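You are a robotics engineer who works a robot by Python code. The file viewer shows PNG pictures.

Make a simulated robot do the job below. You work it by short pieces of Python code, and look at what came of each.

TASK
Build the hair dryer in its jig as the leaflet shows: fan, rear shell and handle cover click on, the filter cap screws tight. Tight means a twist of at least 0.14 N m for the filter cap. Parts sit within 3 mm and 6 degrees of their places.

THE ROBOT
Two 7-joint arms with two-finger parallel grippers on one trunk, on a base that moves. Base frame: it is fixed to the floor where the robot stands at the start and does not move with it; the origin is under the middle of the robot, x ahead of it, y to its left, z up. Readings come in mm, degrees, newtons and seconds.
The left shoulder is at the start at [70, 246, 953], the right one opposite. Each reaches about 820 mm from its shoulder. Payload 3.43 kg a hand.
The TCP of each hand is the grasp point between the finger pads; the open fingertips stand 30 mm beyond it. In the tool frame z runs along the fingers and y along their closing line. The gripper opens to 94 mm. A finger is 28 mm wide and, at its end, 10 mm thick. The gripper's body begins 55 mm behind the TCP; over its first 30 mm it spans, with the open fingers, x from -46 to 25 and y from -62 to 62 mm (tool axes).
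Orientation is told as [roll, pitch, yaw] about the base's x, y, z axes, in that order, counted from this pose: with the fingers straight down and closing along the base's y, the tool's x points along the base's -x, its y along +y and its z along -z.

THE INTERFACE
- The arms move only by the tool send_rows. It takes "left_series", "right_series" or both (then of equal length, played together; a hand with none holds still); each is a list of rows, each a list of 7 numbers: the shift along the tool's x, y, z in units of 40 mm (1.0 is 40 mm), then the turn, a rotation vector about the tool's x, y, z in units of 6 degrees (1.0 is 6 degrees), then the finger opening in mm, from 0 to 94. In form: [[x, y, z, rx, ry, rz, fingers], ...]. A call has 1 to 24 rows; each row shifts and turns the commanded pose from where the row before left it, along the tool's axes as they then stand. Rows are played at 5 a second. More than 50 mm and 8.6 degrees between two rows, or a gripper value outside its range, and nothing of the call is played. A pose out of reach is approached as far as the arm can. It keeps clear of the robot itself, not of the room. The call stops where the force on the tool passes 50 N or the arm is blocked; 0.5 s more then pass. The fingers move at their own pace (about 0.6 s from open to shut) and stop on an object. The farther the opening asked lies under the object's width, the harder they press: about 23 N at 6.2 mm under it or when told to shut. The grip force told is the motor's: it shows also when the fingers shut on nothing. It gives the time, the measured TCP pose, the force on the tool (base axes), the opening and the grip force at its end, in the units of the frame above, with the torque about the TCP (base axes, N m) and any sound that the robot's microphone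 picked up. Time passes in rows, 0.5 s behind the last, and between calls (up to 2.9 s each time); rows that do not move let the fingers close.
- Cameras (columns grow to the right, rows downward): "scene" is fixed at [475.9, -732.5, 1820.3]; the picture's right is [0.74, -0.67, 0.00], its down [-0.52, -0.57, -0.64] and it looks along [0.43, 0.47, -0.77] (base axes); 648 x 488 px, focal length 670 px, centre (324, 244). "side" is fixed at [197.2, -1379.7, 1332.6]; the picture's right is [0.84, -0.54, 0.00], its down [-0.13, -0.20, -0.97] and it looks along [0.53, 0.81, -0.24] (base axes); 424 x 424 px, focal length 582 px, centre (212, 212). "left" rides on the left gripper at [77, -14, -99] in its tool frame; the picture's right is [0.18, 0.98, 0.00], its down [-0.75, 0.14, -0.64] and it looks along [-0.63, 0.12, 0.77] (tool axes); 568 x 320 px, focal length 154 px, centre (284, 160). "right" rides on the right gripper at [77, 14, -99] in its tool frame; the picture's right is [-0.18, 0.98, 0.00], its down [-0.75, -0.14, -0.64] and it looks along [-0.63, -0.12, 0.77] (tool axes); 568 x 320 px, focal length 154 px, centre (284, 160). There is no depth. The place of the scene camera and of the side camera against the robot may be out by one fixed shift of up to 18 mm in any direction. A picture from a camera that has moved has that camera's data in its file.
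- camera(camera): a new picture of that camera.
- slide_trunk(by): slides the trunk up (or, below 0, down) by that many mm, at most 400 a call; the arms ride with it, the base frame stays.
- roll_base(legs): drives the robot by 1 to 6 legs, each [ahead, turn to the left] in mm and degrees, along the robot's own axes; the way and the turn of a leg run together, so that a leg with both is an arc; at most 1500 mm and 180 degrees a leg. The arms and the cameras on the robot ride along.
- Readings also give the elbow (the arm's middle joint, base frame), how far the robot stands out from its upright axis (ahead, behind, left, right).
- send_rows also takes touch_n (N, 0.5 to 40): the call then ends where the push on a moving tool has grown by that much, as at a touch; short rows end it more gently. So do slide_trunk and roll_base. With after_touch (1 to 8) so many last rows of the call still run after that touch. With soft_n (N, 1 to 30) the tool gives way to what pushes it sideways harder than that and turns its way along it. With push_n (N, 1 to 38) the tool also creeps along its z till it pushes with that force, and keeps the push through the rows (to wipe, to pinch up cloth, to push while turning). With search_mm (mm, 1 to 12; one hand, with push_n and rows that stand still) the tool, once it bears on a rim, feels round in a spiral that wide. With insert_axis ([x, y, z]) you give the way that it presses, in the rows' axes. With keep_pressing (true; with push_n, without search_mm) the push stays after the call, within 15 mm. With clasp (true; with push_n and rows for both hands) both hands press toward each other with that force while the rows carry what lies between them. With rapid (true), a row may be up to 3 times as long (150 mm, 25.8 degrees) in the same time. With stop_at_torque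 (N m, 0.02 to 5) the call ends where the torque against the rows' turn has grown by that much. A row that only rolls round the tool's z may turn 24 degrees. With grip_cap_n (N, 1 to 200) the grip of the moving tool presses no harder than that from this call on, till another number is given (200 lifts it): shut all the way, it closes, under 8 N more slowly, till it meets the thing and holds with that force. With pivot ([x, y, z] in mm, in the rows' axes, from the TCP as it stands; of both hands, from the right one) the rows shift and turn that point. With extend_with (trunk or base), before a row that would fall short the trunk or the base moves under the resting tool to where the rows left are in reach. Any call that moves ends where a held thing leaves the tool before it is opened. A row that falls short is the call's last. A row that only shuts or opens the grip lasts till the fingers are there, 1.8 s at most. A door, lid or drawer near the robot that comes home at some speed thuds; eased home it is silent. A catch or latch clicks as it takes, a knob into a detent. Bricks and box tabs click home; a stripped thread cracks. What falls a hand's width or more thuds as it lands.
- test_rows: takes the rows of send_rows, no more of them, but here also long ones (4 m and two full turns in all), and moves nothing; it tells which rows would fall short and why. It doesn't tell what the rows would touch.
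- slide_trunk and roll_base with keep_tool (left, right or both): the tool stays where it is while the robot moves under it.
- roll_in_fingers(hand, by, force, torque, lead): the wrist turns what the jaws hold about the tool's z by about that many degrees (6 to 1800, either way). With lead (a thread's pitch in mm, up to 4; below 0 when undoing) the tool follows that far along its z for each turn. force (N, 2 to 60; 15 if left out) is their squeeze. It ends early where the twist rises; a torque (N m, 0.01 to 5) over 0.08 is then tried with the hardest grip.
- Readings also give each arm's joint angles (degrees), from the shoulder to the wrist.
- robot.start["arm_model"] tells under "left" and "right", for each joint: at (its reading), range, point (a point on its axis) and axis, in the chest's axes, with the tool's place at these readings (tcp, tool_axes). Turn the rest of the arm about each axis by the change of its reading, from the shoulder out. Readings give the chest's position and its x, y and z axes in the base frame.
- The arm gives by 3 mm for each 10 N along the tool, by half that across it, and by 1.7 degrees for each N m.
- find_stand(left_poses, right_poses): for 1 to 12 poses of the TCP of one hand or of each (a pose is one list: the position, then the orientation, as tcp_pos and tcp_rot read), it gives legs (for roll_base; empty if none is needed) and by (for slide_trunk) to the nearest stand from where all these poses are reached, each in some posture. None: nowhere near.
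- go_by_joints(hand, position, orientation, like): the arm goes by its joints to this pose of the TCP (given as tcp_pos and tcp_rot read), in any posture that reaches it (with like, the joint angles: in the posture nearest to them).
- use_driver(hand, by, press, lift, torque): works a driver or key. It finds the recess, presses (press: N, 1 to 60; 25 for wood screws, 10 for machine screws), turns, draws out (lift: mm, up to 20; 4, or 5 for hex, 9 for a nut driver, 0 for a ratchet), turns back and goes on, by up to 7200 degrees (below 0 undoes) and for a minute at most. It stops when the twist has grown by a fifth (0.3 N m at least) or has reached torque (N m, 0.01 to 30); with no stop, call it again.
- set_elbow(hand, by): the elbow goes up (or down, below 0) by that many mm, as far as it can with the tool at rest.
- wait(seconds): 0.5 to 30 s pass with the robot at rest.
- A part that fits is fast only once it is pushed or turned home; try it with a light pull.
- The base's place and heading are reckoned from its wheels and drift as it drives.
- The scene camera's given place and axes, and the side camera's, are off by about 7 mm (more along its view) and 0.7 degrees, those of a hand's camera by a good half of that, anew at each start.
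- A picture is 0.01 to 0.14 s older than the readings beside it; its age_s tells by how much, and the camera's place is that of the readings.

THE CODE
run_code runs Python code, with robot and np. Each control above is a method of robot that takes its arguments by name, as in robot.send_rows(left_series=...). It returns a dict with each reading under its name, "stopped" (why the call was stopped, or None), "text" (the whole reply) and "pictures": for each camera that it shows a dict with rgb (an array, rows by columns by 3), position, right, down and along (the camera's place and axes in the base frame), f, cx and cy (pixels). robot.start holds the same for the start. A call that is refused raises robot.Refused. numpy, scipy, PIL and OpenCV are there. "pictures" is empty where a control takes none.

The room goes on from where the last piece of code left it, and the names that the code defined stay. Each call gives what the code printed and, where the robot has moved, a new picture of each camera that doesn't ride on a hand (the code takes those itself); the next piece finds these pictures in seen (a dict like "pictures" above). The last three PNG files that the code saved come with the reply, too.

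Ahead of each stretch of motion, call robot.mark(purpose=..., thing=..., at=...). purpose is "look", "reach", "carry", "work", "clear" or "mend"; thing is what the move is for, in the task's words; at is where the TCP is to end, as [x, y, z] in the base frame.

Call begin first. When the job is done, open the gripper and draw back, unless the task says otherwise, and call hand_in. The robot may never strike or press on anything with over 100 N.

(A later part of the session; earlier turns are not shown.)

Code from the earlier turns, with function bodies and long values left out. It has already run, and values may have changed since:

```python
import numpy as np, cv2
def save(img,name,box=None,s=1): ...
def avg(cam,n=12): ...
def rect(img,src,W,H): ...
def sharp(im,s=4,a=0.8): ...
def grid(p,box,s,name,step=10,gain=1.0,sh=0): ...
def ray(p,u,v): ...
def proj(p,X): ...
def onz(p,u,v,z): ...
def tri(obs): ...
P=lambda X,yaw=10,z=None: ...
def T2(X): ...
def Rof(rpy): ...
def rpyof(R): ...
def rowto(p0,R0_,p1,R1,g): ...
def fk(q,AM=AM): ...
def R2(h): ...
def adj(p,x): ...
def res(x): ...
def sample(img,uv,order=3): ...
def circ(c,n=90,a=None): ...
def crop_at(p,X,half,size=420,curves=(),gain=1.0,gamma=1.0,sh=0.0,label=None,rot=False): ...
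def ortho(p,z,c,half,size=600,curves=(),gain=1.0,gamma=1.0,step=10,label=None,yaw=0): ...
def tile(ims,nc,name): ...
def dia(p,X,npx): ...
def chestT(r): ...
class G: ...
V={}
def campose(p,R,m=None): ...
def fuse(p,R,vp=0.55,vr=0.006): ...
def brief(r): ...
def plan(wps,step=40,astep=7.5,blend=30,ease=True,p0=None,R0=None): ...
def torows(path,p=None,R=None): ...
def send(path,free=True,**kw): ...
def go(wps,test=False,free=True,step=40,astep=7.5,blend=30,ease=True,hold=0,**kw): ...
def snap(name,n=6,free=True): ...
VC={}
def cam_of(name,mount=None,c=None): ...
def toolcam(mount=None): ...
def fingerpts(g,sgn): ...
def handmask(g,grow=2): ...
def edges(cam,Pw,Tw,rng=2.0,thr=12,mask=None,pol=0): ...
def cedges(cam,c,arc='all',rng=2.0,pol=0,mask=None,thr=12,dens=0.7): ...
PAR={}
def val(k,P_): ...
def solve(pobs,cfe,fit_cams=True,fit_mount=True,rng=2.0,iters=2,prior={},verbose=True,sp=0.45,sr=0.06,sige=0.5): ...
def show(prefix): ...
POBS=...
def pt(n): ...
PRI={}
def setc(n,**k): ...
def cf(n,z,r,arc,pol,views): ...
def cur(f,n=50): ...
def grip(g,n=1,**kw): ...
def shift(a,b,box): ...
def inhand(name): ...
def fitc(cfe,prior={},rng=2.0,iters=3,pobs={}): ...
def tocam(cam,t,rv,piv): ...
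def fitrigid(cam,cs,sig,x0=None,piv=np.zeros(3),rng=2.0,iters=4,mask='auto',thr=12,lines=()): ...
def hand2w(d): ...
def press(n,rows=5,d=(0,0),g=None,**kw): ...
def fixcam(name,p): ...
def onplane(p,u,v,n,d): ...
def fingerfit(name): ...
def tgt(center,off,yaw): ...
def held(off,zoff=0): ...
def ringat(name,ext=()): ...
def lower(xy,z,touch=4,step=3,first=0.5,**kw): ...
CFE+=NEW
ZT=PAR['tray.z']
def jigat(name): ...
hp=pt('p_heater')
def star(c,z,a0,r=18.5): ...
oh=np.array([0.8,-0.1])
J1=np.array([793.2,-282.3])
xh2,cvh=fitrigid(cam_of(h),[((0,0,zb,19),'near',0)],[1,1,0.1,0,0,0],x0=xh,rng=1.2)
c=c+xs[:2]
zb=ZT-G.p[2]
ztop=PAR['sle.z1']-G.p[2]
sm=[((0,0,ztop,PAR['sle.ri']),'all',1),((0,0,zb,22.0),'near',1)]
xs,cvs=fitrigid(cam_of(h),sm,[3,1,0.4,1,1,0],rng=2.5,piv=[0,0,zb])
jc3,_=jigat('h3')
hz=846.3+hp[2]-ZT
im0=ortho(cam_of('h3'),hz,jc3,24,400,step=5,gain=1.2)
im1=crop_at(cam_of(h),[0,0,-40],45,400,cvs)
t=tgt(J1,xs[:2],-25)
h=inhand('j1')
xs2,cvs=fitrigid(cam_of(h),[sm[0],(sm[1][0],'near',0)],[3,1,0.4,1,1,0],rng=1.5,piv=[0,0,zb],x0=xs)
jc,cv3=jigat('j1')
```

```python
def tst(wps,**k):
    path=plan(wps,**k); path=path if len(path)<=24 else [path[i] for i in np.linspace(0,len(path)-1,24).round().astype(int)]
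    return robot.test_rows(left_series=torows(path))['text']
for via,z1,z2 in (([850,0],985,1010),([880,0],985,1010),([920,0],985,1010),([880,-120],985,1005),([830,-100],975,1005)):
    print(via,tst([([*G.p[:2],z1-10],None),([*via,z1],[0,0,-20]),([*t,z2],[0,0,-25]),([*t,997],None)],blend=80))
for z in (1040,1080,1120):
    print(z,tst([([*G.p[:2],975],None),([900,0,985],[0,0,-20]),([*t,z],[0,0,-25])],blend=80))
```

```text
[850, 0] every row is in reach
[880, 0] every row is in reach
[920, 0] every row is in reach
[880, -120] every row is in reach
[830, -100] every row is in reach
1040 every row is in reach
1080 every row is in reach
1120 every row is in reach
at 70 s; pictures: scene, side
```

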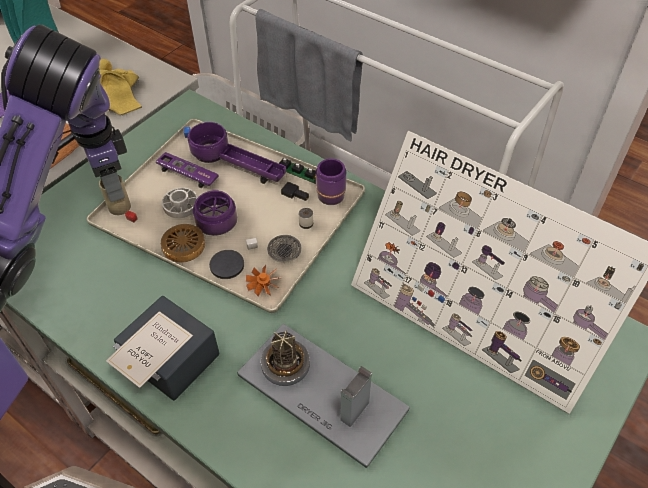

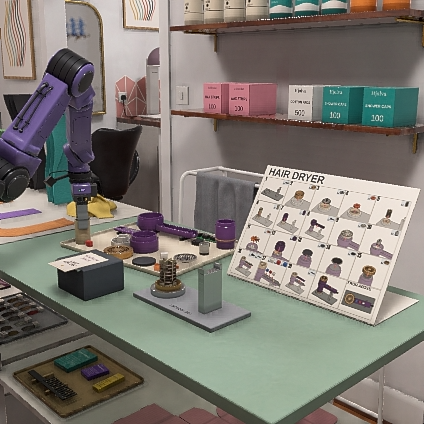

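```python
go([([*G.p[:2],978],None),([865,0,992],[0,0,-20]),([*t,1014],[0,0,-25]),([*t,997],None)],blend=80,hold=2,test=True)
v=snap('j1');h=inhand('j1')
xs2,cvs=fitrigid(cam_of(h),[sm[0],(sm[1][0],'near',0)],[3,1,0.4,1,1,0],rng=1.5,piv=[0,0,zb],x0=xs)
jc,cv3=jigat('j1');print('jig',jc,'err',jc-held(xs,zb)[:2])
tile([crop_at(cam_of(h),[0,0,-85],45,600,cvs,gamma=0.7),crop_at(cam_of('j1'),G.p-[0,0,110],48,600,cv3+[circ((*jc,854,30),40),circ((*jc,hz,18.9),30)],gamma=0.7)],2,'b.png')
```

```text
t 74.8 stop None | tcp [792.4, -283.4, 997.0] [-0.1, 0.0, -25.1] | est [ 792.8 -282.8  997. ] [ -0.02   0.   -25.02] | F [-0.1, -0.2, 0.0] T [0.01, -0.02, -0.01] | w 43.1 gf 23.2 | q [157.5, -14.2, -27.0, 108.6, 45.1, -69.6, 19.5] elb [523.7, -145.1, 1334.3] chest 1083.8
  >> left joints allow a turn about the tool's z of: [270.0, -20.0]
j1 cam-based tcp [ 792.6 -282.6  997.2] [  0.02   0.1  -25.16] est [ 792.7 -282.7  997.1]
pose [-0.38 -0.16  0.03  0.01  0.28 -0.  ] sd [0.18 0.2  0.26 0.18 0.14 0.  ] n [60, 27] med [-0.01, 0.02] mad 0.1
pose [ 793.01 -282.      0.02    0.      0.      0.  ] sd [0.12 0.21 0.4  0.   0.   0.  ] n [31, 26] med [0.02, -0.04] mad 0.11
jig [ 793.64 -282.29] err [1.01 0.67]
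at 75 s; pictures: scene, side, b.png
```

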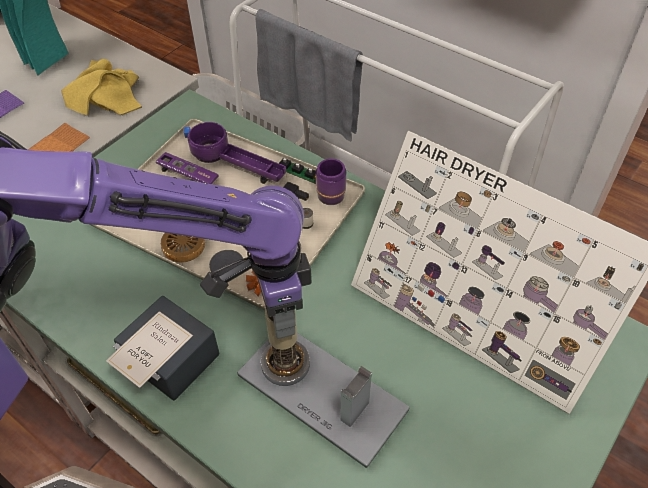

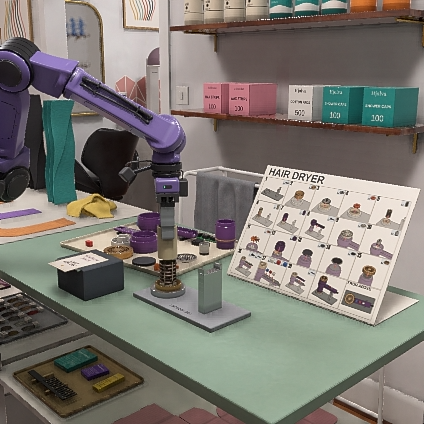

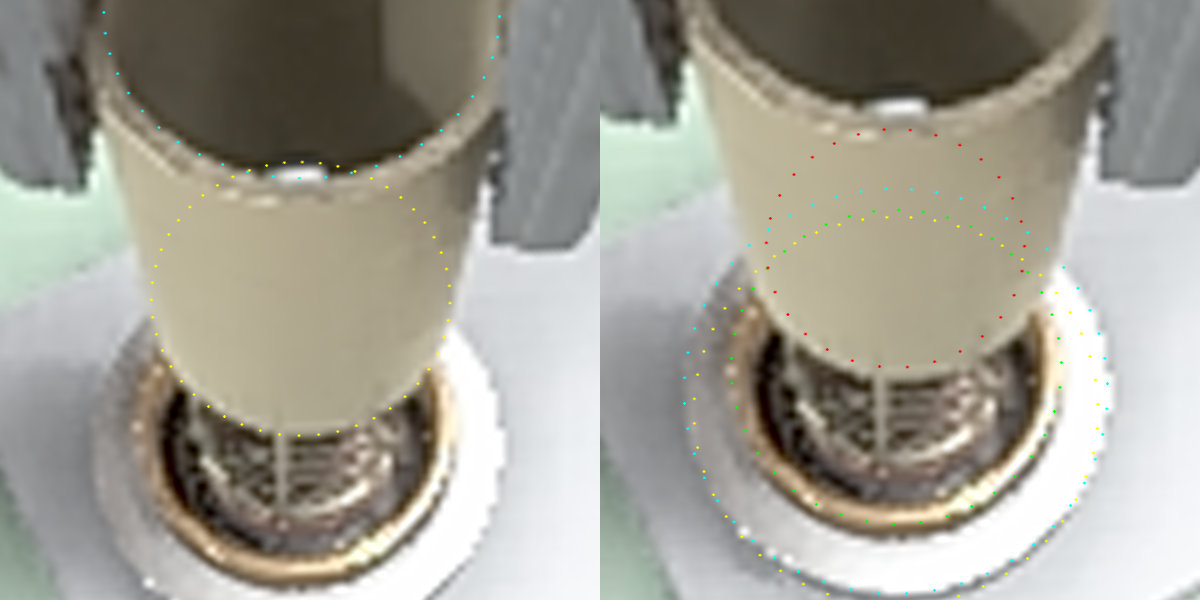

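```python
def lower2(xy,zs,touch=4,**kw):
    z0=G.p[2];R=G.R.copy()
    return send([(np.r_[xy,zz],R,G.g) for zz in zs],touch_n=touch,**kw)
def ramp(z0,zslow,z1,s0=2.0,s1=5.0):
    zs=[z0-0.5,z0-1.5];
    while zs[-1]>z1: zs.append(max(z1,zs[-1]-(s0 if zs[-1]>zslow else s1)))
    return zs
r=lower2(G.p[:2]+[0.9,0.6],ramp(G.p[2],987,916,2.2,5),touch=3)
v=snap('j2',free=False);h=inhand('j2')
jc,cv3=jigat('j2');print('jig',jc,'err',jc-held(xs,zb)[:2],'bottom',G.p[2]+zb)
tile([crop_at(cam_of(h),[0,0,-50],50,600,[],gamma=0.7)],1,'a.png')
```

```text
t 79.6 stop stopped in row 21 (left hand): the force on the tool changed by as much as was asked; the commanded pose now lies on the row's line, as far along as the tool got | tcp [794.2, -282.7, 919.7] [-0.1, 0.0, -25.1] | est [ 794.2 -282.7  919.7] [ -0.1   0.  -25.1] | F [0.5, -0.3, 0.4] T [-0.03, -0.01, -0.02] | w 43.1 gf 22.4 | q [149.5, -11.2, -24.7, 111.6, 44.3, -55.6, 12.5] elb [557.2, -167.0, 1317.6] chest 1083.7
  >> left joints allow a turn about the tool's z of: [270.0, -40.0]
  >> stopped in row 21 (left hand): the force on the tool changed by as much as was asked; the commanded pose now lies on the row's line, as far along as the tool got
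j2 cam-based tcp [ 793.8 -281.7  920.4] [  0.01   0.06 -25.01] est [ 794.2 -282.7  919.7]
pose [ 793.08 -282.89    0.11    0.      0.      0.  ] sd [0.1  0.13 0.39 0.   0.   0.  ] n [41, 37] med [-0.05, 0.03] mad 0.15
jig [ 793.71 -283.19] err [-0.34 -0.13] bottom 838.2680342953887
at 80 s; pictures: scene, side, a.png
```

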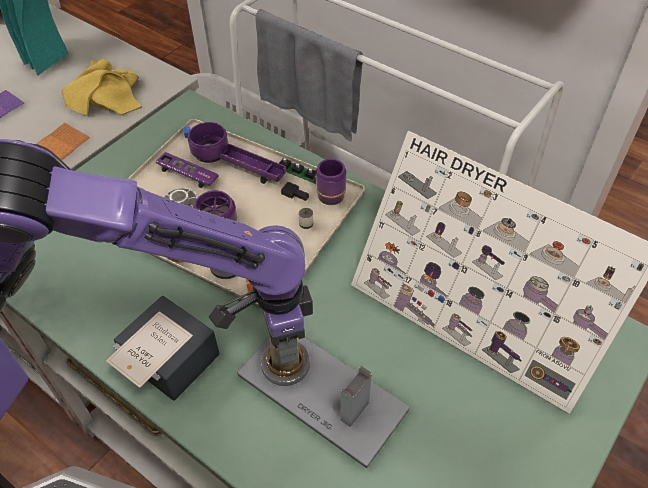

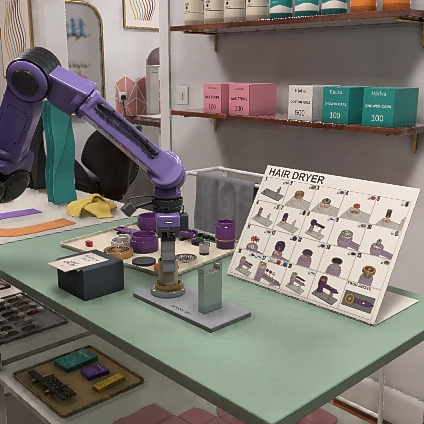

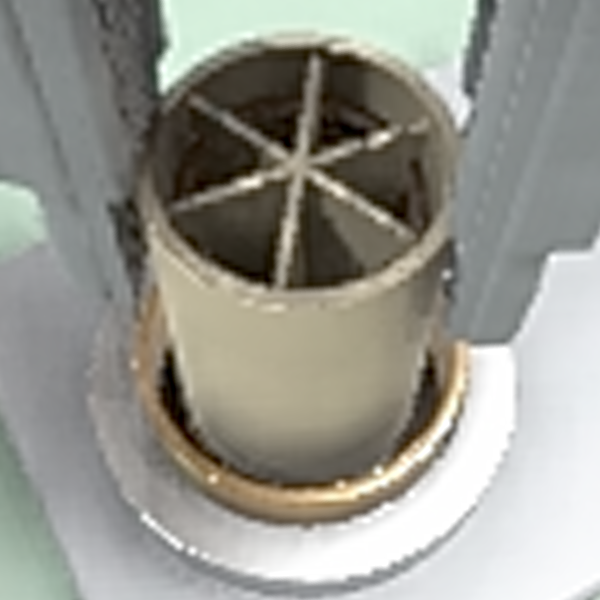

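```python
G.p=np.array([794.0,-282.2,920.0])
robot.mark(purpose='clear',thing='mica sleeve',at=[794,-282,965])
send([(G.p.copy(),G.R.copy(),56)],free=False)
v=snap('j3',free=False)
S,D=cam_of('S'),cam_of('D')
for o in ([(S,257,12),(cam_of('L1'),421,121)],[(S,361,55),(cam_of('L1'),362,145)]):
    X,r_=tri(o);print('towel top',X,T2(X),r_)
print('table back edge',T2(onz(S,300,146,820)),T2(onz(S,620,305,820)))
b=np.array([PAR['bar.x'],PAR['bar.y']])
prof=[(ZT,26.5),(839,30),(891.5,30),(900.6,26.8)]
tile([crop_at(cam_of(n),[*b,862],48,440,[circ((*b,z,r_),36) for z,r_ in prof],label=n,gain=1.3) for n in('D','S','a1')],3,'a.png')
```

```text
t 80.2 stop None | tcp [793.7, -281.2, 918.9] [-0.1, 0.0, -25.1] | est [ 794.  -282.2  920. ] [ -0.1   0.  -25.1] | F [0.4, 0.7, 0.9] T [0.02, -0.01, 0.01] | w 56.1 gf 0.0 | q [149.6, -11.3, -24.6, 111.8, 44.2, -55.4, 12.4] elb [555.4, -166.2, 1316.1] chest 1083.7
  >> left joints allow a turn about the tool's z of: [270.0, -40.0]
j3 cam-based tcp [ 793.8 -281.3  920.5] [ -0.     0.09 -25.12] est [ 794.  -282.2  920. ]
towel top [ 915.33  -37.56 1279.49] [ 893. -204. 1279.] [array([-32.9,  21.7]), array([-16.3,  57. ])]
towel top [1157.45   13.39 1042.48] [1141. -198. 1042.] [array([-31.4,  29.2]), array([-0.9, 25.3])]
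table back edge [1163.  -99.  820.] [1183. -812.  820.]
at 80 s; pictures: scene, side, a.png
```

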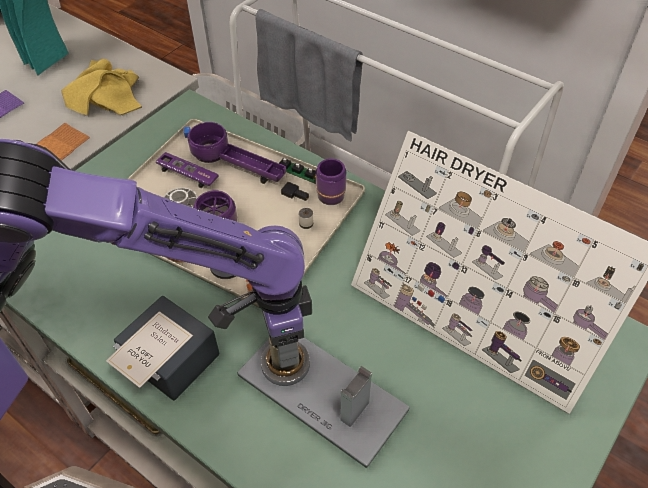

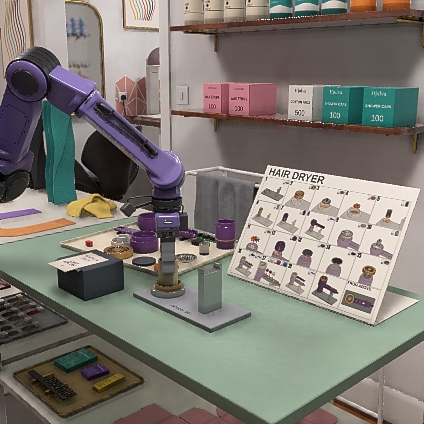

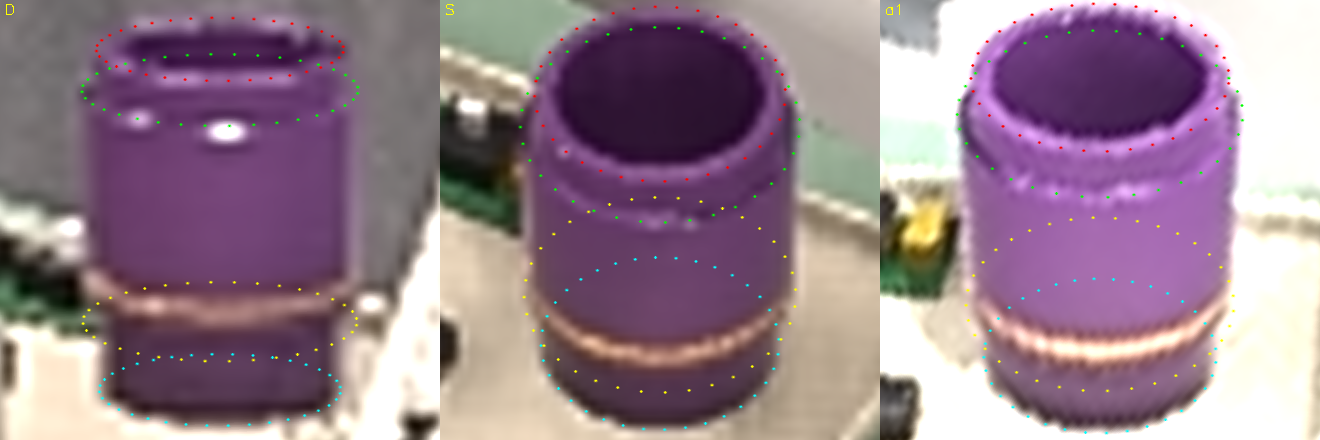

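```python
ok=True
for o in ([(S,257,12),(cam_of('L1'),467,156)],[(S,361,55),(cam_of('L1'),381,181)]):
    X,r_=tri(o);print('towel top',X,T2(X),r_);ok&=T2(X)[0]>1215 and np.abs(r_).max()<6
if ok:
    robot.mark(purpose='reach',thing='barrel',at=[*b,904])
    go([([794,-282.2,972],None,56),([b[0]-30,b[1]-10,975],[0,0,-15],74),([*b,945],None,74)],blend=30,hold=2,test=True)
    v=snap('k1')
    bm=[((*b,PAR['bar.z1'],PAR['bar.ri']),'all',1),((*b,ZT,26.45),'near',1)]
    xb,cvb=fitrigid(cam_of('k1'),bm,[3,3,0.5,0,0,0],rng=3)
    tile([crop_at(cam_of('k1'),[*b,875],45,600,cvb,gamma=0.8)],1,'a.png');grid(v,(0,0,568,200),2.4,'b.png',step=20)
```

```text
towel top [1276.13  390.72  970.71] [1326.  152.  971.] [array([0. , 0.1]), array([0.1, 0. ])]
towel top [1355.12  131.81  949.44] [1356. -117.  949.] [array([-0.2,  1.1]), array([0.4, 0.5])]
t 83.5 stop None | tcp [1109.5, -41.0, 945.0] [0.2, 0.1, -15.3] | est [1109.6  -41.9  945. ] [  0.11   0.05 -15.16] | F [0.0, 0.7, 0.0] T [0.0, 0.02, 0.0] | w 74.2 gf 0.0 | q [129.7, 43.4, -43.7, 43.4, 39.3, -89.8, 11.2] elb [778.3, -36.9, 1191.8] chest 1082.9
  >> left joints allow a turn about the tool's z of: [200.0, -160.0]
k1 cam-based tcp [1109.8  -40.6  944.3] [  0.06   0.09 -15.07] est [1109.7  -41.4  944.7]
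pose [-0.41  0.12 -0.19 -0.    0.    0.  ] sd [0.14 0.09 0.29 0.   0.   0.  ] n [92, 25] med [0.03, -0.07] mad 0.09
at 84 s; pictures: scene, side, a.png, b.png
```

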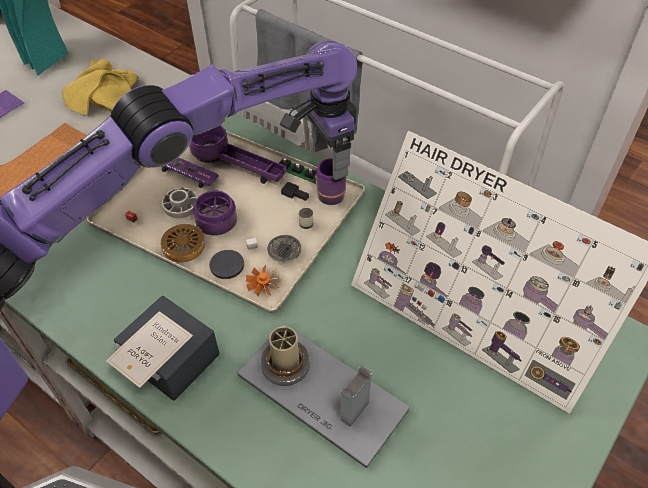

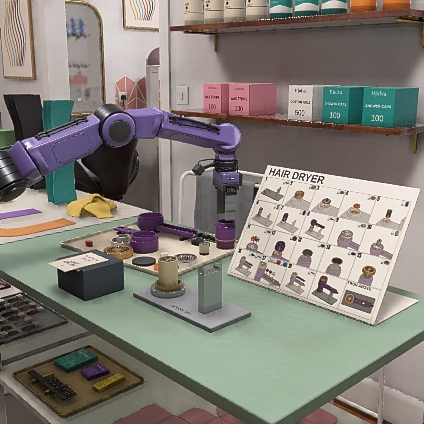

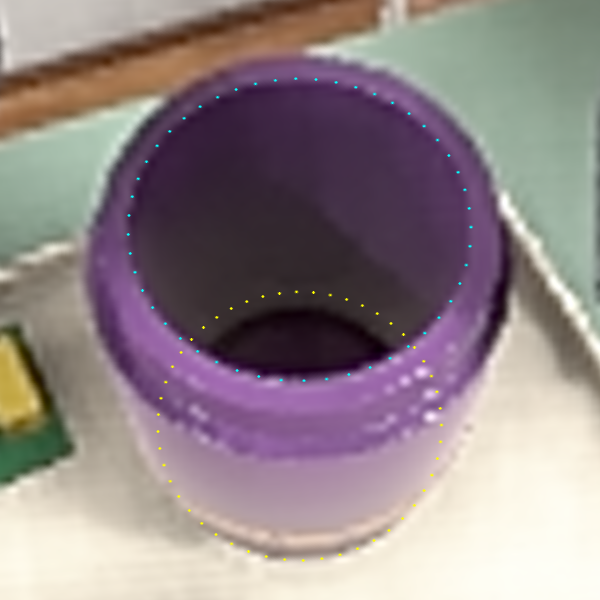

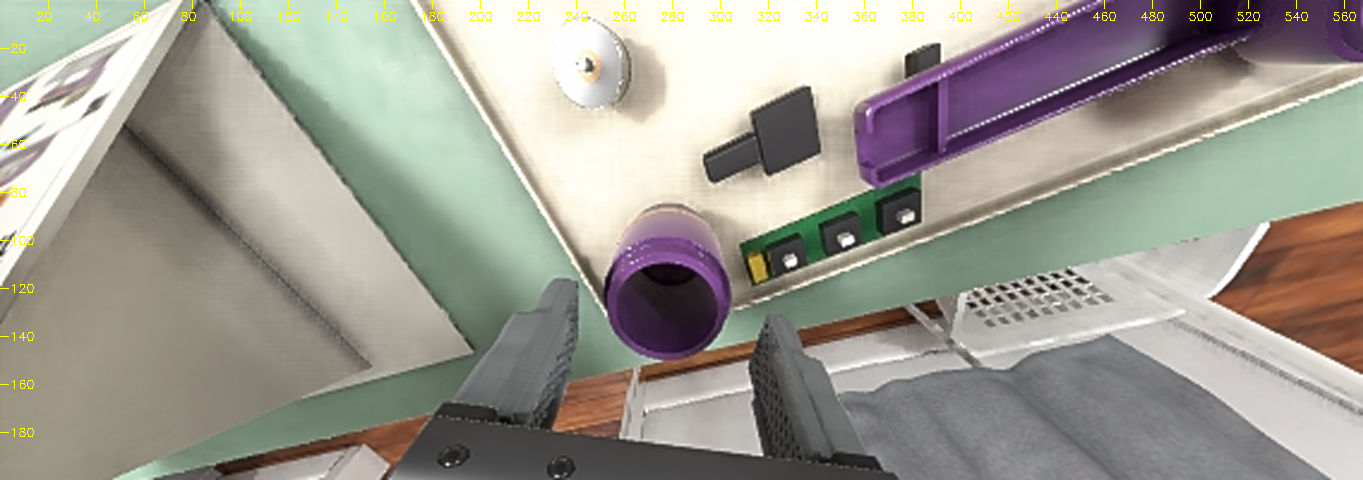

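```python
c=b+xb[:2]
go([([*c,904],[0,0,-15],72)],step=20,hold=1)
r=grip(0);v=snap('k2');h=inhand('k2')
zb=ZT-G.p[2];ztop=PAR['bar.z1']-G.p[2]
bm=[((0,0,ztop,PAR['bar.ri']),'all',1),((0,0,zb,26.45),'near',1)]
xb,cvb=fitrigid(cam_of(h),bm,[3,1,0.4,.3,.3,0],rng=2.5,piv=[0,0,zb])
im1=crop_at(cam_of(h),[0,0,-35],50,500,cvb,gamma=0.8)
jc3,_=jigat('j3');xs3,cv_=fitrigid(cam_of('j3'),[((*jc3,910.2,19.66),'all',1)],[2,2,0.6,0,0,0])
im0=crop_at(cam_of('j3'),[*jc3,890],50,500,cv_,gamma=0.8);tile([im0,im1],2,'a.png')
t=tgt(J1,xb[:2],-25)
robot.mark(purpose='carry',thing='barrel',at=[*t,919])
r=go([([*G.p[:2],965],None),([960,-115,995],[0,0,-20]),([*t,1014],[0,0,-25]),([*t,997],None)],blend=60,hold=2,test=True)
v=snap('l1');h=inhand('l1')
xb2,cvb=fitrigid(cam_of(h),[bm[0],(bm[1][0],'near',0)],[1,1,0.4,.5,.5,0],rng=1.5,piv=[0,0,zb],x0=xb)
jc,cv3=jigat('l1');print('jig',jc,'err',jc-held(xb,zb)[:2])
tile([crop_at(cam_of(h),[0,0,-75],50,600,cvb,gamma=0.7),crop_at(cam_of('l1'),G.p-[0,0,110],48,600,cv3+[circ((*jc,854,30),40),circ((*jc,838.7,22),30)],gamma=0.7)],2,'b.png')
```

```text
t 84.8 stop None | tcp [1108.2, -44.1, 904.6] [0.2, 0.0, -15.3] | est [1109.1  -43.5  904.2] [  0.06  -0.   -15.09] | F [0.3, 0.9, -0.2] T [0.01, 0.02, 0.01] | w 72.2 gf 0.0 | q [125.7, 44.1, -41.5, 45.4, 38.4, -83.8, 8.4] elb [781.4, -37.8, 1175.0] chest 1082.9
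  >> left joints allow a turn about the tool's z of: [200.0, -170.0]
t 85.7 stop None | tcp [1108.3, -44.1, 905.1] [0.0, 0.0, -14.8] | est [1108.9  -43.7  904.4] [  0.04  -0.   -15.01] | F [-0.7, -0.1, 0.9] T [-0.02, 0.01, -0.03] | w 58.6 gf 22.9 | q [125.6, 44.2, -41.4, 45.1, 38.5, -84.0, 8.8] elb [782.0, -36.8, 1178.7] chest 1082.9
  >> left joints allow a turn about the tool's z of: [200.0, -170.0]
k2 cam-based tcp [1106.5  -43.3  905. ] [  0.12  -0.02 -14.89] est [1108.5  -43.6  904.5]
pose [ 0.09 -0.09 -0.41  0.15  0.08 -0.  ] sd [0.15 0.18 0.21 0.14 0.11 0.  ] n [83, 30] med [0.03, -0.0] mad 0.08
pose [ 793.69 -283.03    0.07    0.      0.     -0.  ] sd [0.1  0.13 0.39 0.   0.   0.  ] n [41, 38] med [-0.06, 0.05] mad 0.13
pose [ 0.29  0.36 -0.19  0.    0.    0.  ] sd [0.19 0.09 0.28 0.   0.   0.  ] n [95] med [0.02] mad 0.1
t 89.0 stop None | tcp [792.6, -283.6, 996.6] [-0.2, -0.2, -24.9] | est [ 792.9 -282.8  996.8] [ -0.05  -0.05 -24.98] | F [-0.2, 0.8, -0.7] T [0.02, -0.01, -0.05] | w 58.6 gf 22.8 | q [157.4, -14.5, -27.2, 108.8, 45.7, -69.3, 19.1] elb [524.9, -141.8, 1335.8] chest 1083.0
  >> left joints allow a turn about the tool's z of: [270.0, -20.0]
l1 cam-based tcp [ 793.2 -283.1  997.6] [ -0.19  -0.17 -24.91] est [ 793.  -282.9  997.1]
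pose [ 0.1  -0.13 -0.69  0.08  0.19  0.  ] sd [0.16 0.2  0.19 0.16 0.12 0.  ] n [93, 30] med [0.01, 0.02] mad 0.11
pose [ 792.35 -281.1     0.04   -0.      0.      0.  ] sd [0.13 0.22 0.4  0.   0.   0.  ] n [29, 27] med [0.04, -0.03] mad 0.13
jig [ 792.98 -281.39] err [-0.09  1.77]
at 89 s; pictures: scene, side, a.png, b.png
```

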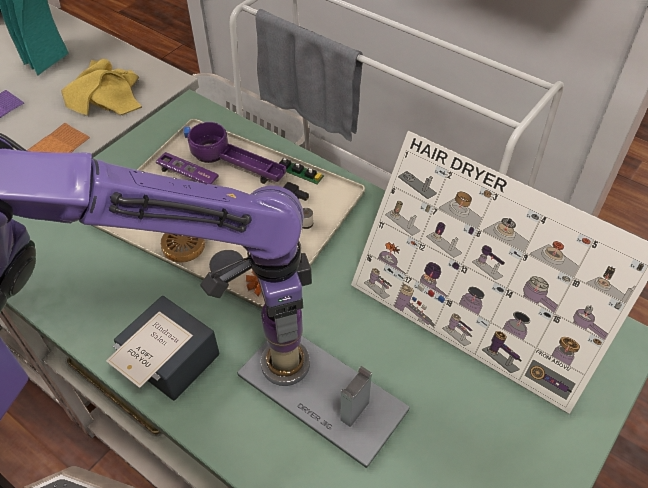

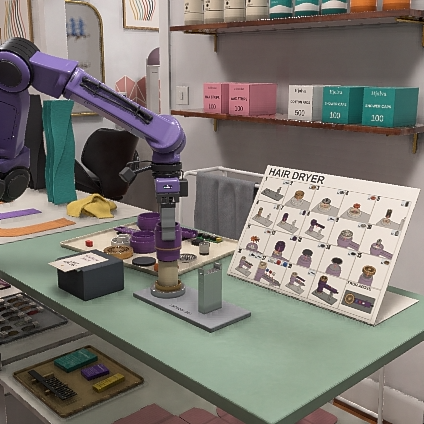

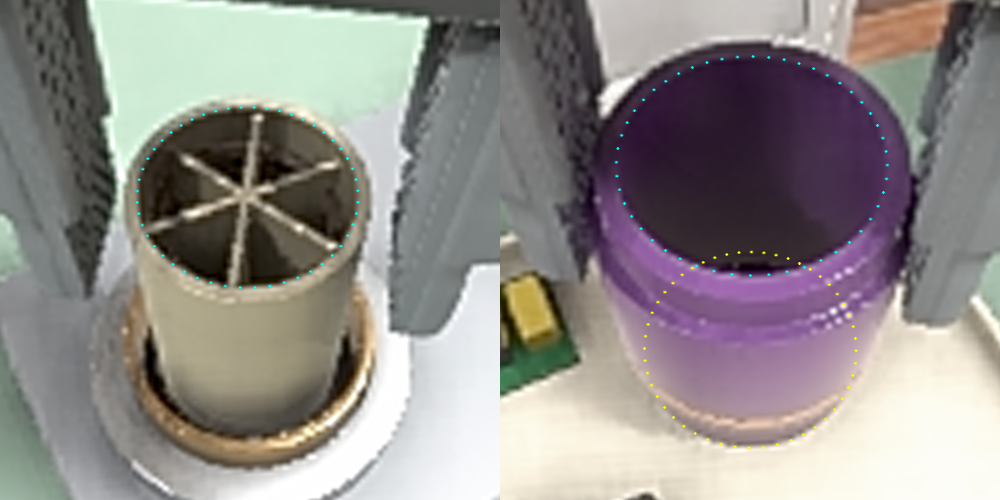

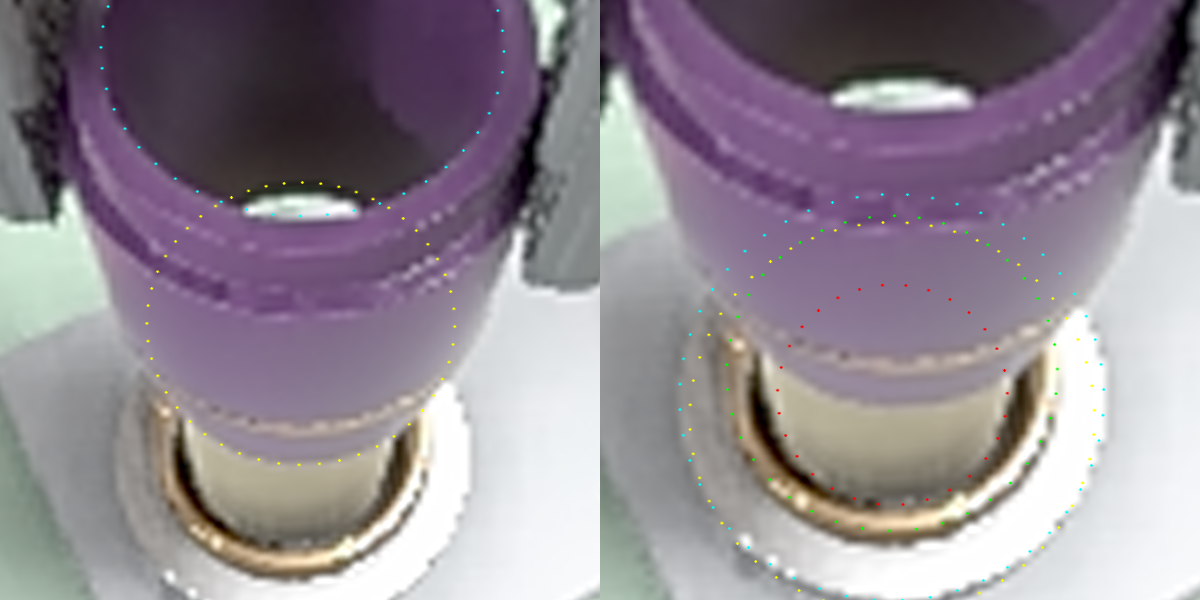

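```python
r=lower2(G.p[:2]+[0.25,1.7],ramp(G.p[2],987,915,2.2,5),touch=4)
v=snap('l2',free=False);h=inhand('l2')
jc,cv3=jigat('l2');print('jig',jc,'err',jc-held(xb,zb)[:2],'bottom',G.p[2]+zb)
tile([crop_at(cam_of(h),[0,0,-40],55,600,[],gamma=0.7)],1,'a.png')
```

```text
t 93.1 stop stopped in row 18 (left hand): the force on the tool changed by as much as was asked; the commanded pose now lies on the row's line, as far along as the tool got | tcp [795.3, -282.0, 936.1] [-0.1, -0.1, -24.9] | est [ 795.3 -282.   936.1] [ -0.1  -0.1 -24.9] | F [-1.6, -0.4, -0.5] T [-0.02, 0.04, -0.01] | w 58.6 gf 22.6 | q [151.2, -12.0, -25.5, 111.1, 44.9, -58.5, 13.6] elb [549.6, -160.3, 1320.3] chest 1082.9
  >> left joints allow a turn about the tool's z of: [270.0, -30.0]
  >> stopped in row 18 (left hand): the force on the tool changed by as much as was asked; the commanded pose now lies on the row's line, as far along as the tool got
l2 cam-based tcp [ 795.8 -282.1  937.1] [ -0.24  -0.16 -24.79] est [ 795.3 -282.   936.1]
pose [ 792.84 -281.22    0.06   -0.     -0.     -0.  ] sd [0.1  0.14 0.4  0.   0.   0.  ] n [39, 35] med [-0.09, 0.07] mad 0.13
jig [ 793.48 -281.51] err [-1.93  0.79] bottom 854.9013908805597
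at 93 s; pictures: scene, side, a.png
```

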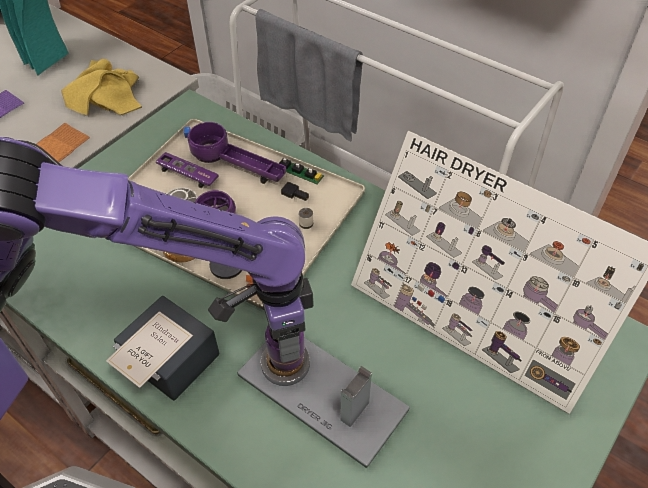

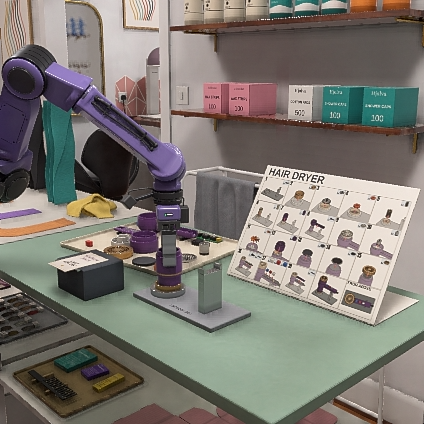

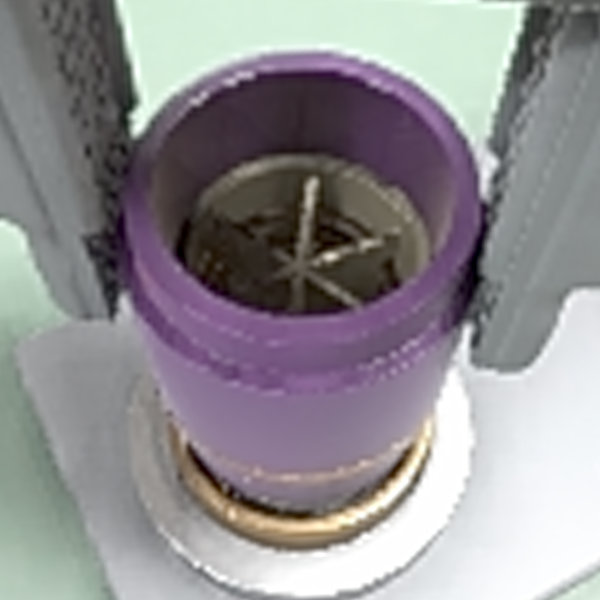

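```python
xy=G.p[:2]+[-1.6,0.65]
r=lower2(xy,[G.p[2]+0.4,G.p[2]]+ramp(G.p[2],930,915,2,3.5),touch=5)
v=snap('l3',free=False);h=inhand('l3')
jc,cv3=jigat('l3');print('jig',jc,'err',jc-held(xb,zb)[:2],'bottom',G.p[2]+zb)
tile([crop_at(cam_of(h),[0,0,-40],55,600,[],gamma=0.7)],1,'a.png')
```

```text
t 96.0 stop stopped in row 11 (left hand): the force on the tool changed by as much as was asked; the commanded pose now lies on the row's line, as far along as the tool got | tcp [793.0, -281.1, 921.1] [-0.1, -0.2, -24.9] | est [ 793.  -281.1  921.1] [ -0.1  -0.2 -24.9] | F [-0.5, 0.3, -0.4] T [0.06, -0.04, -0.02] | w 58.6 gf 23.2 | q [149.8, -11.4, -24.8, 111.9, 44.7, -55.4, 12.2] elb [554.5, -164.5, 1316.0] chest 1082.9
  >> left joints allow a turn about the tool's z of: [270.0, -30.0]
  >> stopped in row 11 (left hand): the force on the tool changed by as much as was asked; the commanded pose now lies on the row's line, as far along as the tool got
l3 cam-based tcp [ 793.5 -281.2  921.2] [ -0.19  -0.12 -24.79] est [ 793.  -281.1  921.1]
pose [ 792.36 -281.35    0.11   -0.     -0.     -0.  ] sd [0.1  0.14 0.39 0.   0.   0.  ] n [42, 37] med [-0.11, 0.02] mad 0.13
jig [ 793.   -281.64] err [-0.24 -0.18] bottom 839.9013908805597
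at 96 s; pictures: scene, side, a.png
```

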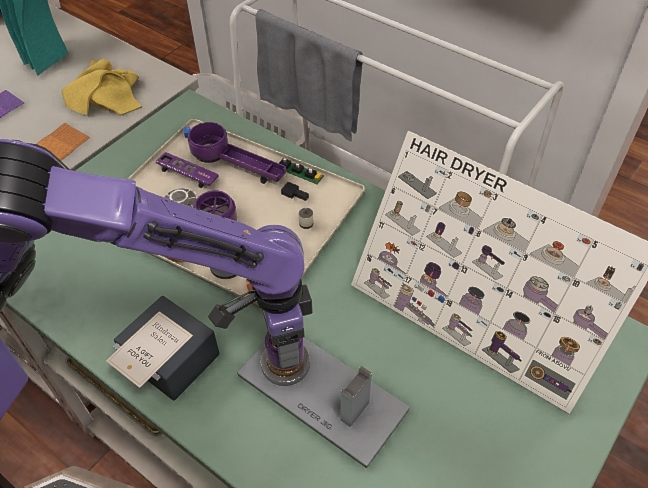

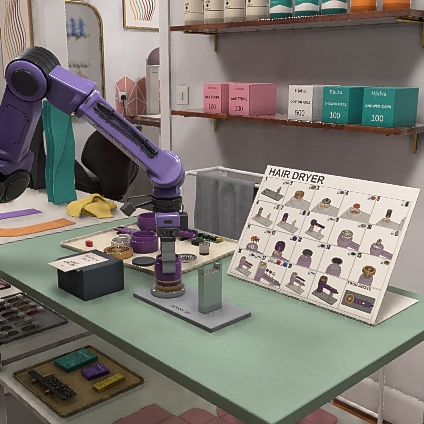

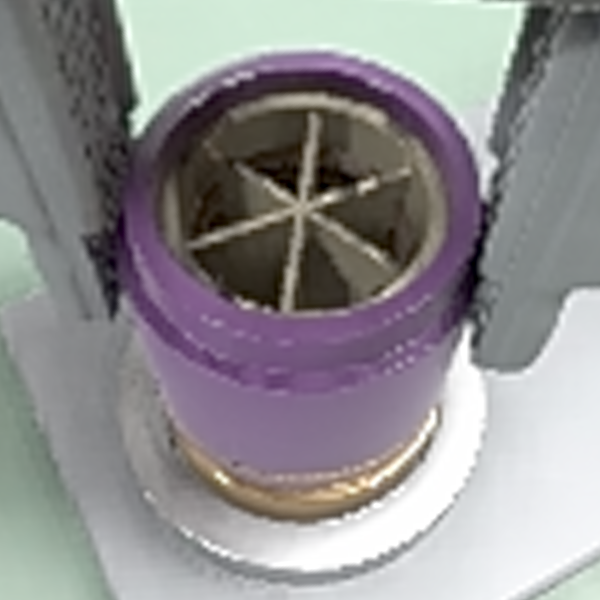

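```python
robot.mark(purpose='clear',thing='barrel',at=[793,-281,965])
send([(G.p.copy(),G.R.copy(),72)],free=False)
v=snap('l4',free=False)
# localise the newer views against the tray parts that have not moved
CF2=[cf('rear','tray.z','r','near',1,['g1','g2']),cf('mot','tray.z','r','near',1,['g1','k1']),cf('bar','z1','ri','all',1,['k1']),cf('bar','tray.z','r0','near',1,['k1']),cf('mesh','z1','r','far',0,['g1'])]
POBS['p_heater'].update(g1=tuple(proj(cam_of('g1'),hp+[0,-0.6,0])))
POBS['p_rear'].update(g1=(248.8,44.3));POBS['p_stem3'].update(k1=(329.2,108.5));POBS['p_stem2'].update(k1=(352.5,99.7))
CFE+=CF2
solve(POBS,CFE,iters=2,prior=PRI,sp=0.7,rng=2,sr=0.1,fit_mount=False)
print({k:VC[k][:3] for k in('g1','g2','k1')})
X,r_=tri([(cam_of('S'),207,133.8),(cam_of('g1'),395,140),(cam_of('L1'),413,81)]);print(X,r_)
setc('bod',x=X[0],y=X[1],z1=X[2],ri=35.5,r0=30)
fb=[cf('bod','z1','ri','all',1,['S','g1','a3','a2','L1','e1']),cf('bod',ZT,'r0','near',1,['S','g1','a3','a2'])]
fitc(fb,rng=3)
B=np.array([PAR['bod.x'],PAR['bod.y']])
tile([crop_at(cam_of(n),[*B,855],55,440,[cur(f) for f in fb],label=n,gamma=0.7) for n in('D','S','g1','a3','e1','g2')],3,'a.png')
tile([crop_at(cam_of(n),[1047,140,850],125,660,[],label=n,gamma=0.7) for n in('S','g1','a3','k1')],2,'b.png')
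```

```text
t 96.5 stop None | tcp [792.4, -281.4, 921.1] [-0.1, -0.3, -24.9] | est [ 793.  -281.1  921.1] [ -0.1  -0.2 -24.9] | F [0.2, -0.4, -0.3] T [0.0, 0.01, -0.01] | w 72.7 gf 0.1 | q [149.9, -11.5, -24.7, 112.2, 44.7, -55.2, 12.1] elb [554.6, -168.3, 1318.8] chest 1083.0
  >> left joints allow a turn about the tool's z of: [270.0, -30.0]
l4 cam-based tcp [ 791.6 -281.2  921.5] [ -0.24  -0.23 -24.89] est [ 793.  -281.1  921.1]
median |res| px 0.10500425774096363 n 4395
{'g1': array([-0.24,  0.75,  0.84]), 'g2': array([0., 0., 0.]), 'k1': array([ 0.04, -0.39,  0.48])}
[1002.51  228.52  870.35] [array([-0.9,  1.5]), array([-1.7,  2.8]), array([ 0.9, -0.3])]
{'bod.r0': (33.56, 0.11), 'bod.ri': (35.92, 0.03), 'bod.x': (1003.99, 0.06), 'bod.y': (226.94, 0.07), 'bod.z1': (874.57, 0.06)} n 679 med 0.22
at 97 s; pictures: scene, side, a.png, b.png
```

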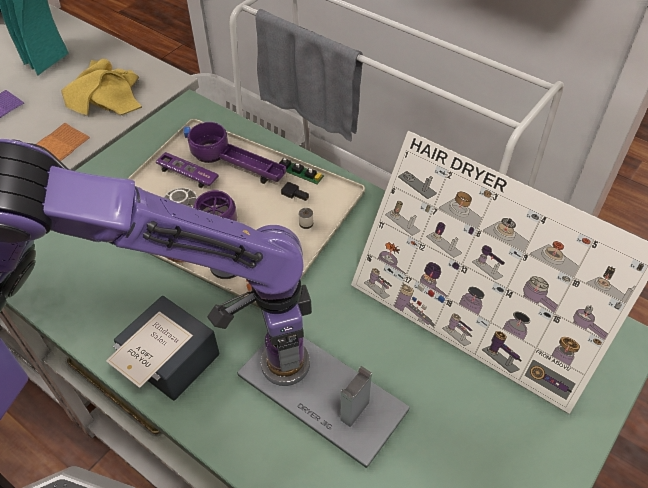

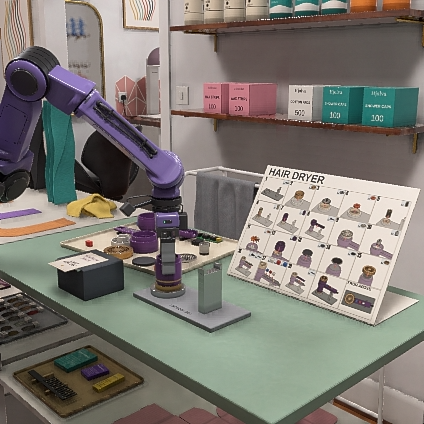

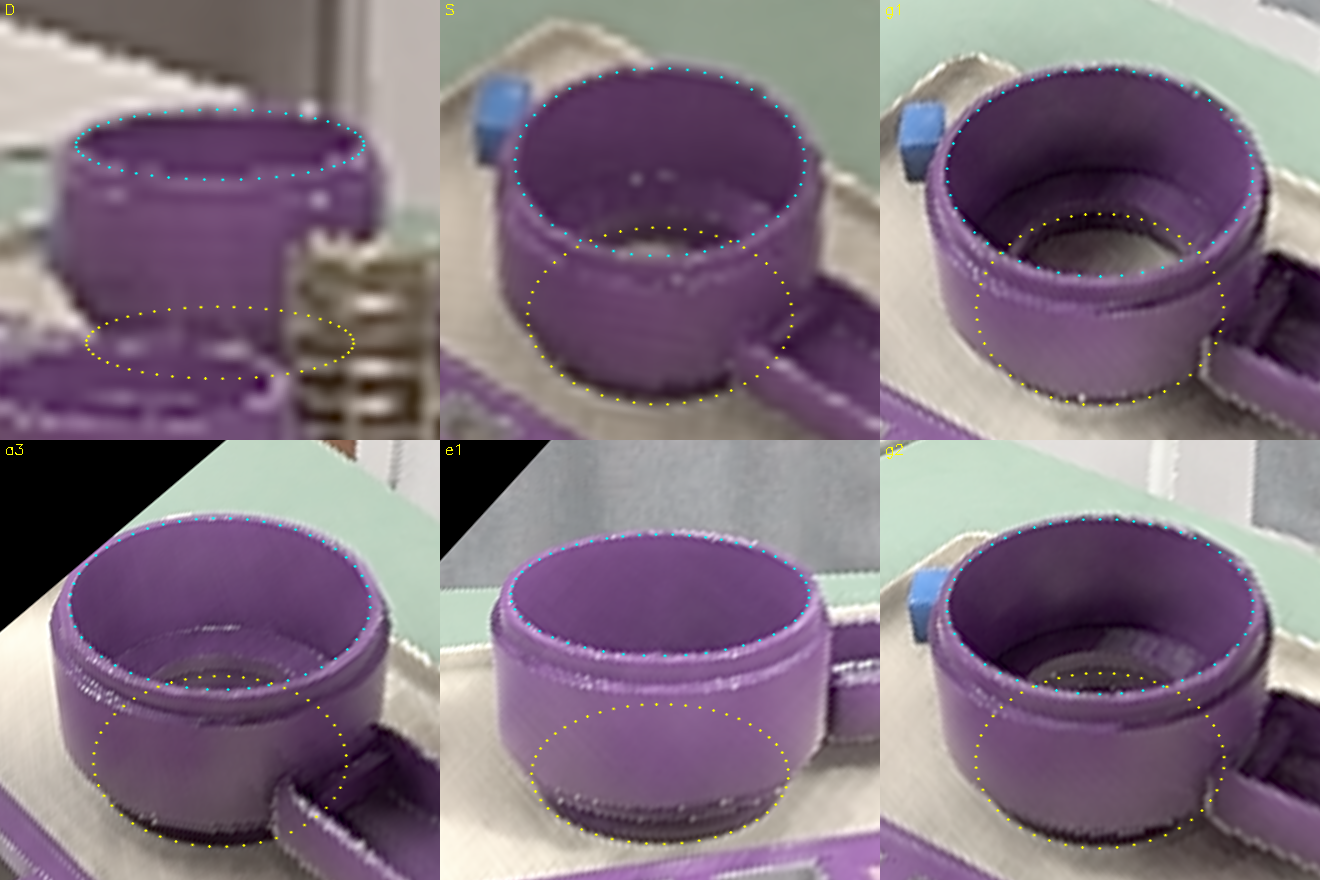

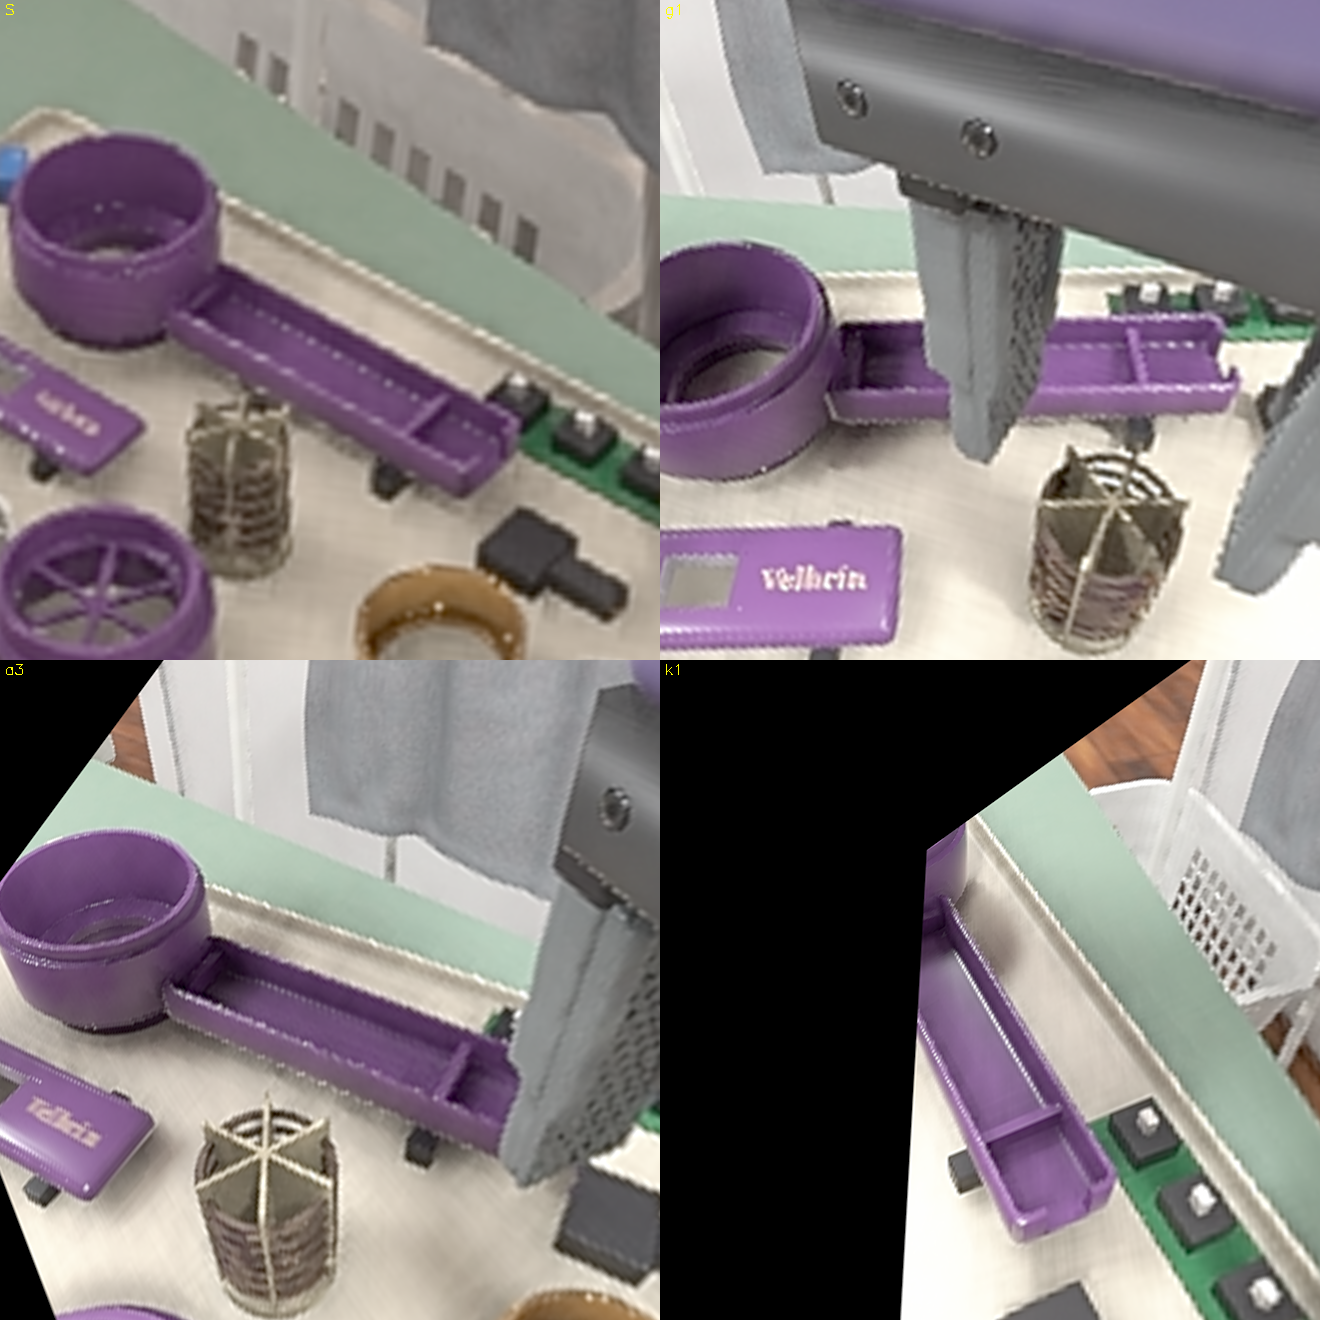

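```python
def strip(p,z,o,yaw,u0,u1,w,s=6,curves=(),gamma=0.7,gain=1.0,label=None):
    """top view along direction yaw from origin o: u to the right, w up"""
    eu=np.r_[R2(yaw)@[1,0],0];ew=np.r_[R2(yaw)@[0,1],0];c3=np.array([o[0],o[1],z])
    U=u0+(np.arange(int((u1-u0)*s))+0.5)/s;W=w-(np.arange(int(2*w*s))+0.5)/s
    m=proj(p,c3+U[None,:,None]*eu+W[:,None,None]*ew).astype(np.float32)-0.5
    im=cv2.remap(np.asarray(p['rgb'],np.float32),m[...,0],m[...,1],cv2.INTER_CUBIC)
    im=np.ascontiguousarray((255*np.clip(im*gain/255,0,1)**gamma).astype(np.uint8))
    for k in range(int(np.ceil(u0/10))*10,int(u1),10):
        t=int((k-u0)*s);cv2.line(im,(t,0),(t,7),(255,255,0),1);cv2.putText(im,str(k),(t-9,18),0,0.38,(255,255,0),1)
    for k in range(-int(w//10)*10,int(w),10):
        t=int((w-k)*s);cv2.line(im,(0,t),(7,t),(255,255,0),1);cv2.putText(im,str(k),(9,t+4),0,0.38,(255,255,0),1)
    cols=[(0,255,255),(255,255,0),(0,255,0),(255,0,0),(255,128,0),(255,255,255)]
    for i,cv_ in enumerate(curves):
        cv_=np.asarray(cv_,float);d=cv_-p['position'];Q=p['position']+d*((z-p['position'][2])/d[:,2])[:,None]-c3
        for q in Q: cv2.circle(im,(int(round((q@eu-u0)*s*8-4)),int(round((w-q@ew)*s*8-4))),6,cols[i%6],-1,cv2.LINE_AA,3)
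    if label: cv2.putText(im,label,(40,im.shape[0]-6),0,0.5,(255,255,0),1)
    return im
tile([strip(cam_of(n),850,B,-70,20,215,26,6,label=n) for n in('g1','a3','k1','S')],1,'a.png')
JY=np.degrees(np.arctan2(*((pt('p_jig_fr')+pt('p_jig_br')-pt('p_jig_fl')-pt('p_jig_bl'))[[1,0]])));print('jig yaw',JY)
tile([strip(cam_of(n),922,J1,JY,100,175,35,6,label=n,gamma=0.9) for n in('S','a0','b1','L1','l4','j1')],3,'b.png')
grid(V['l4'],(0,40,340,240),4,'c.png',step=20)
```

```text
jig yaw -78.8520295113742
at 97 s; pictures: a.png, b.png, c.png
```

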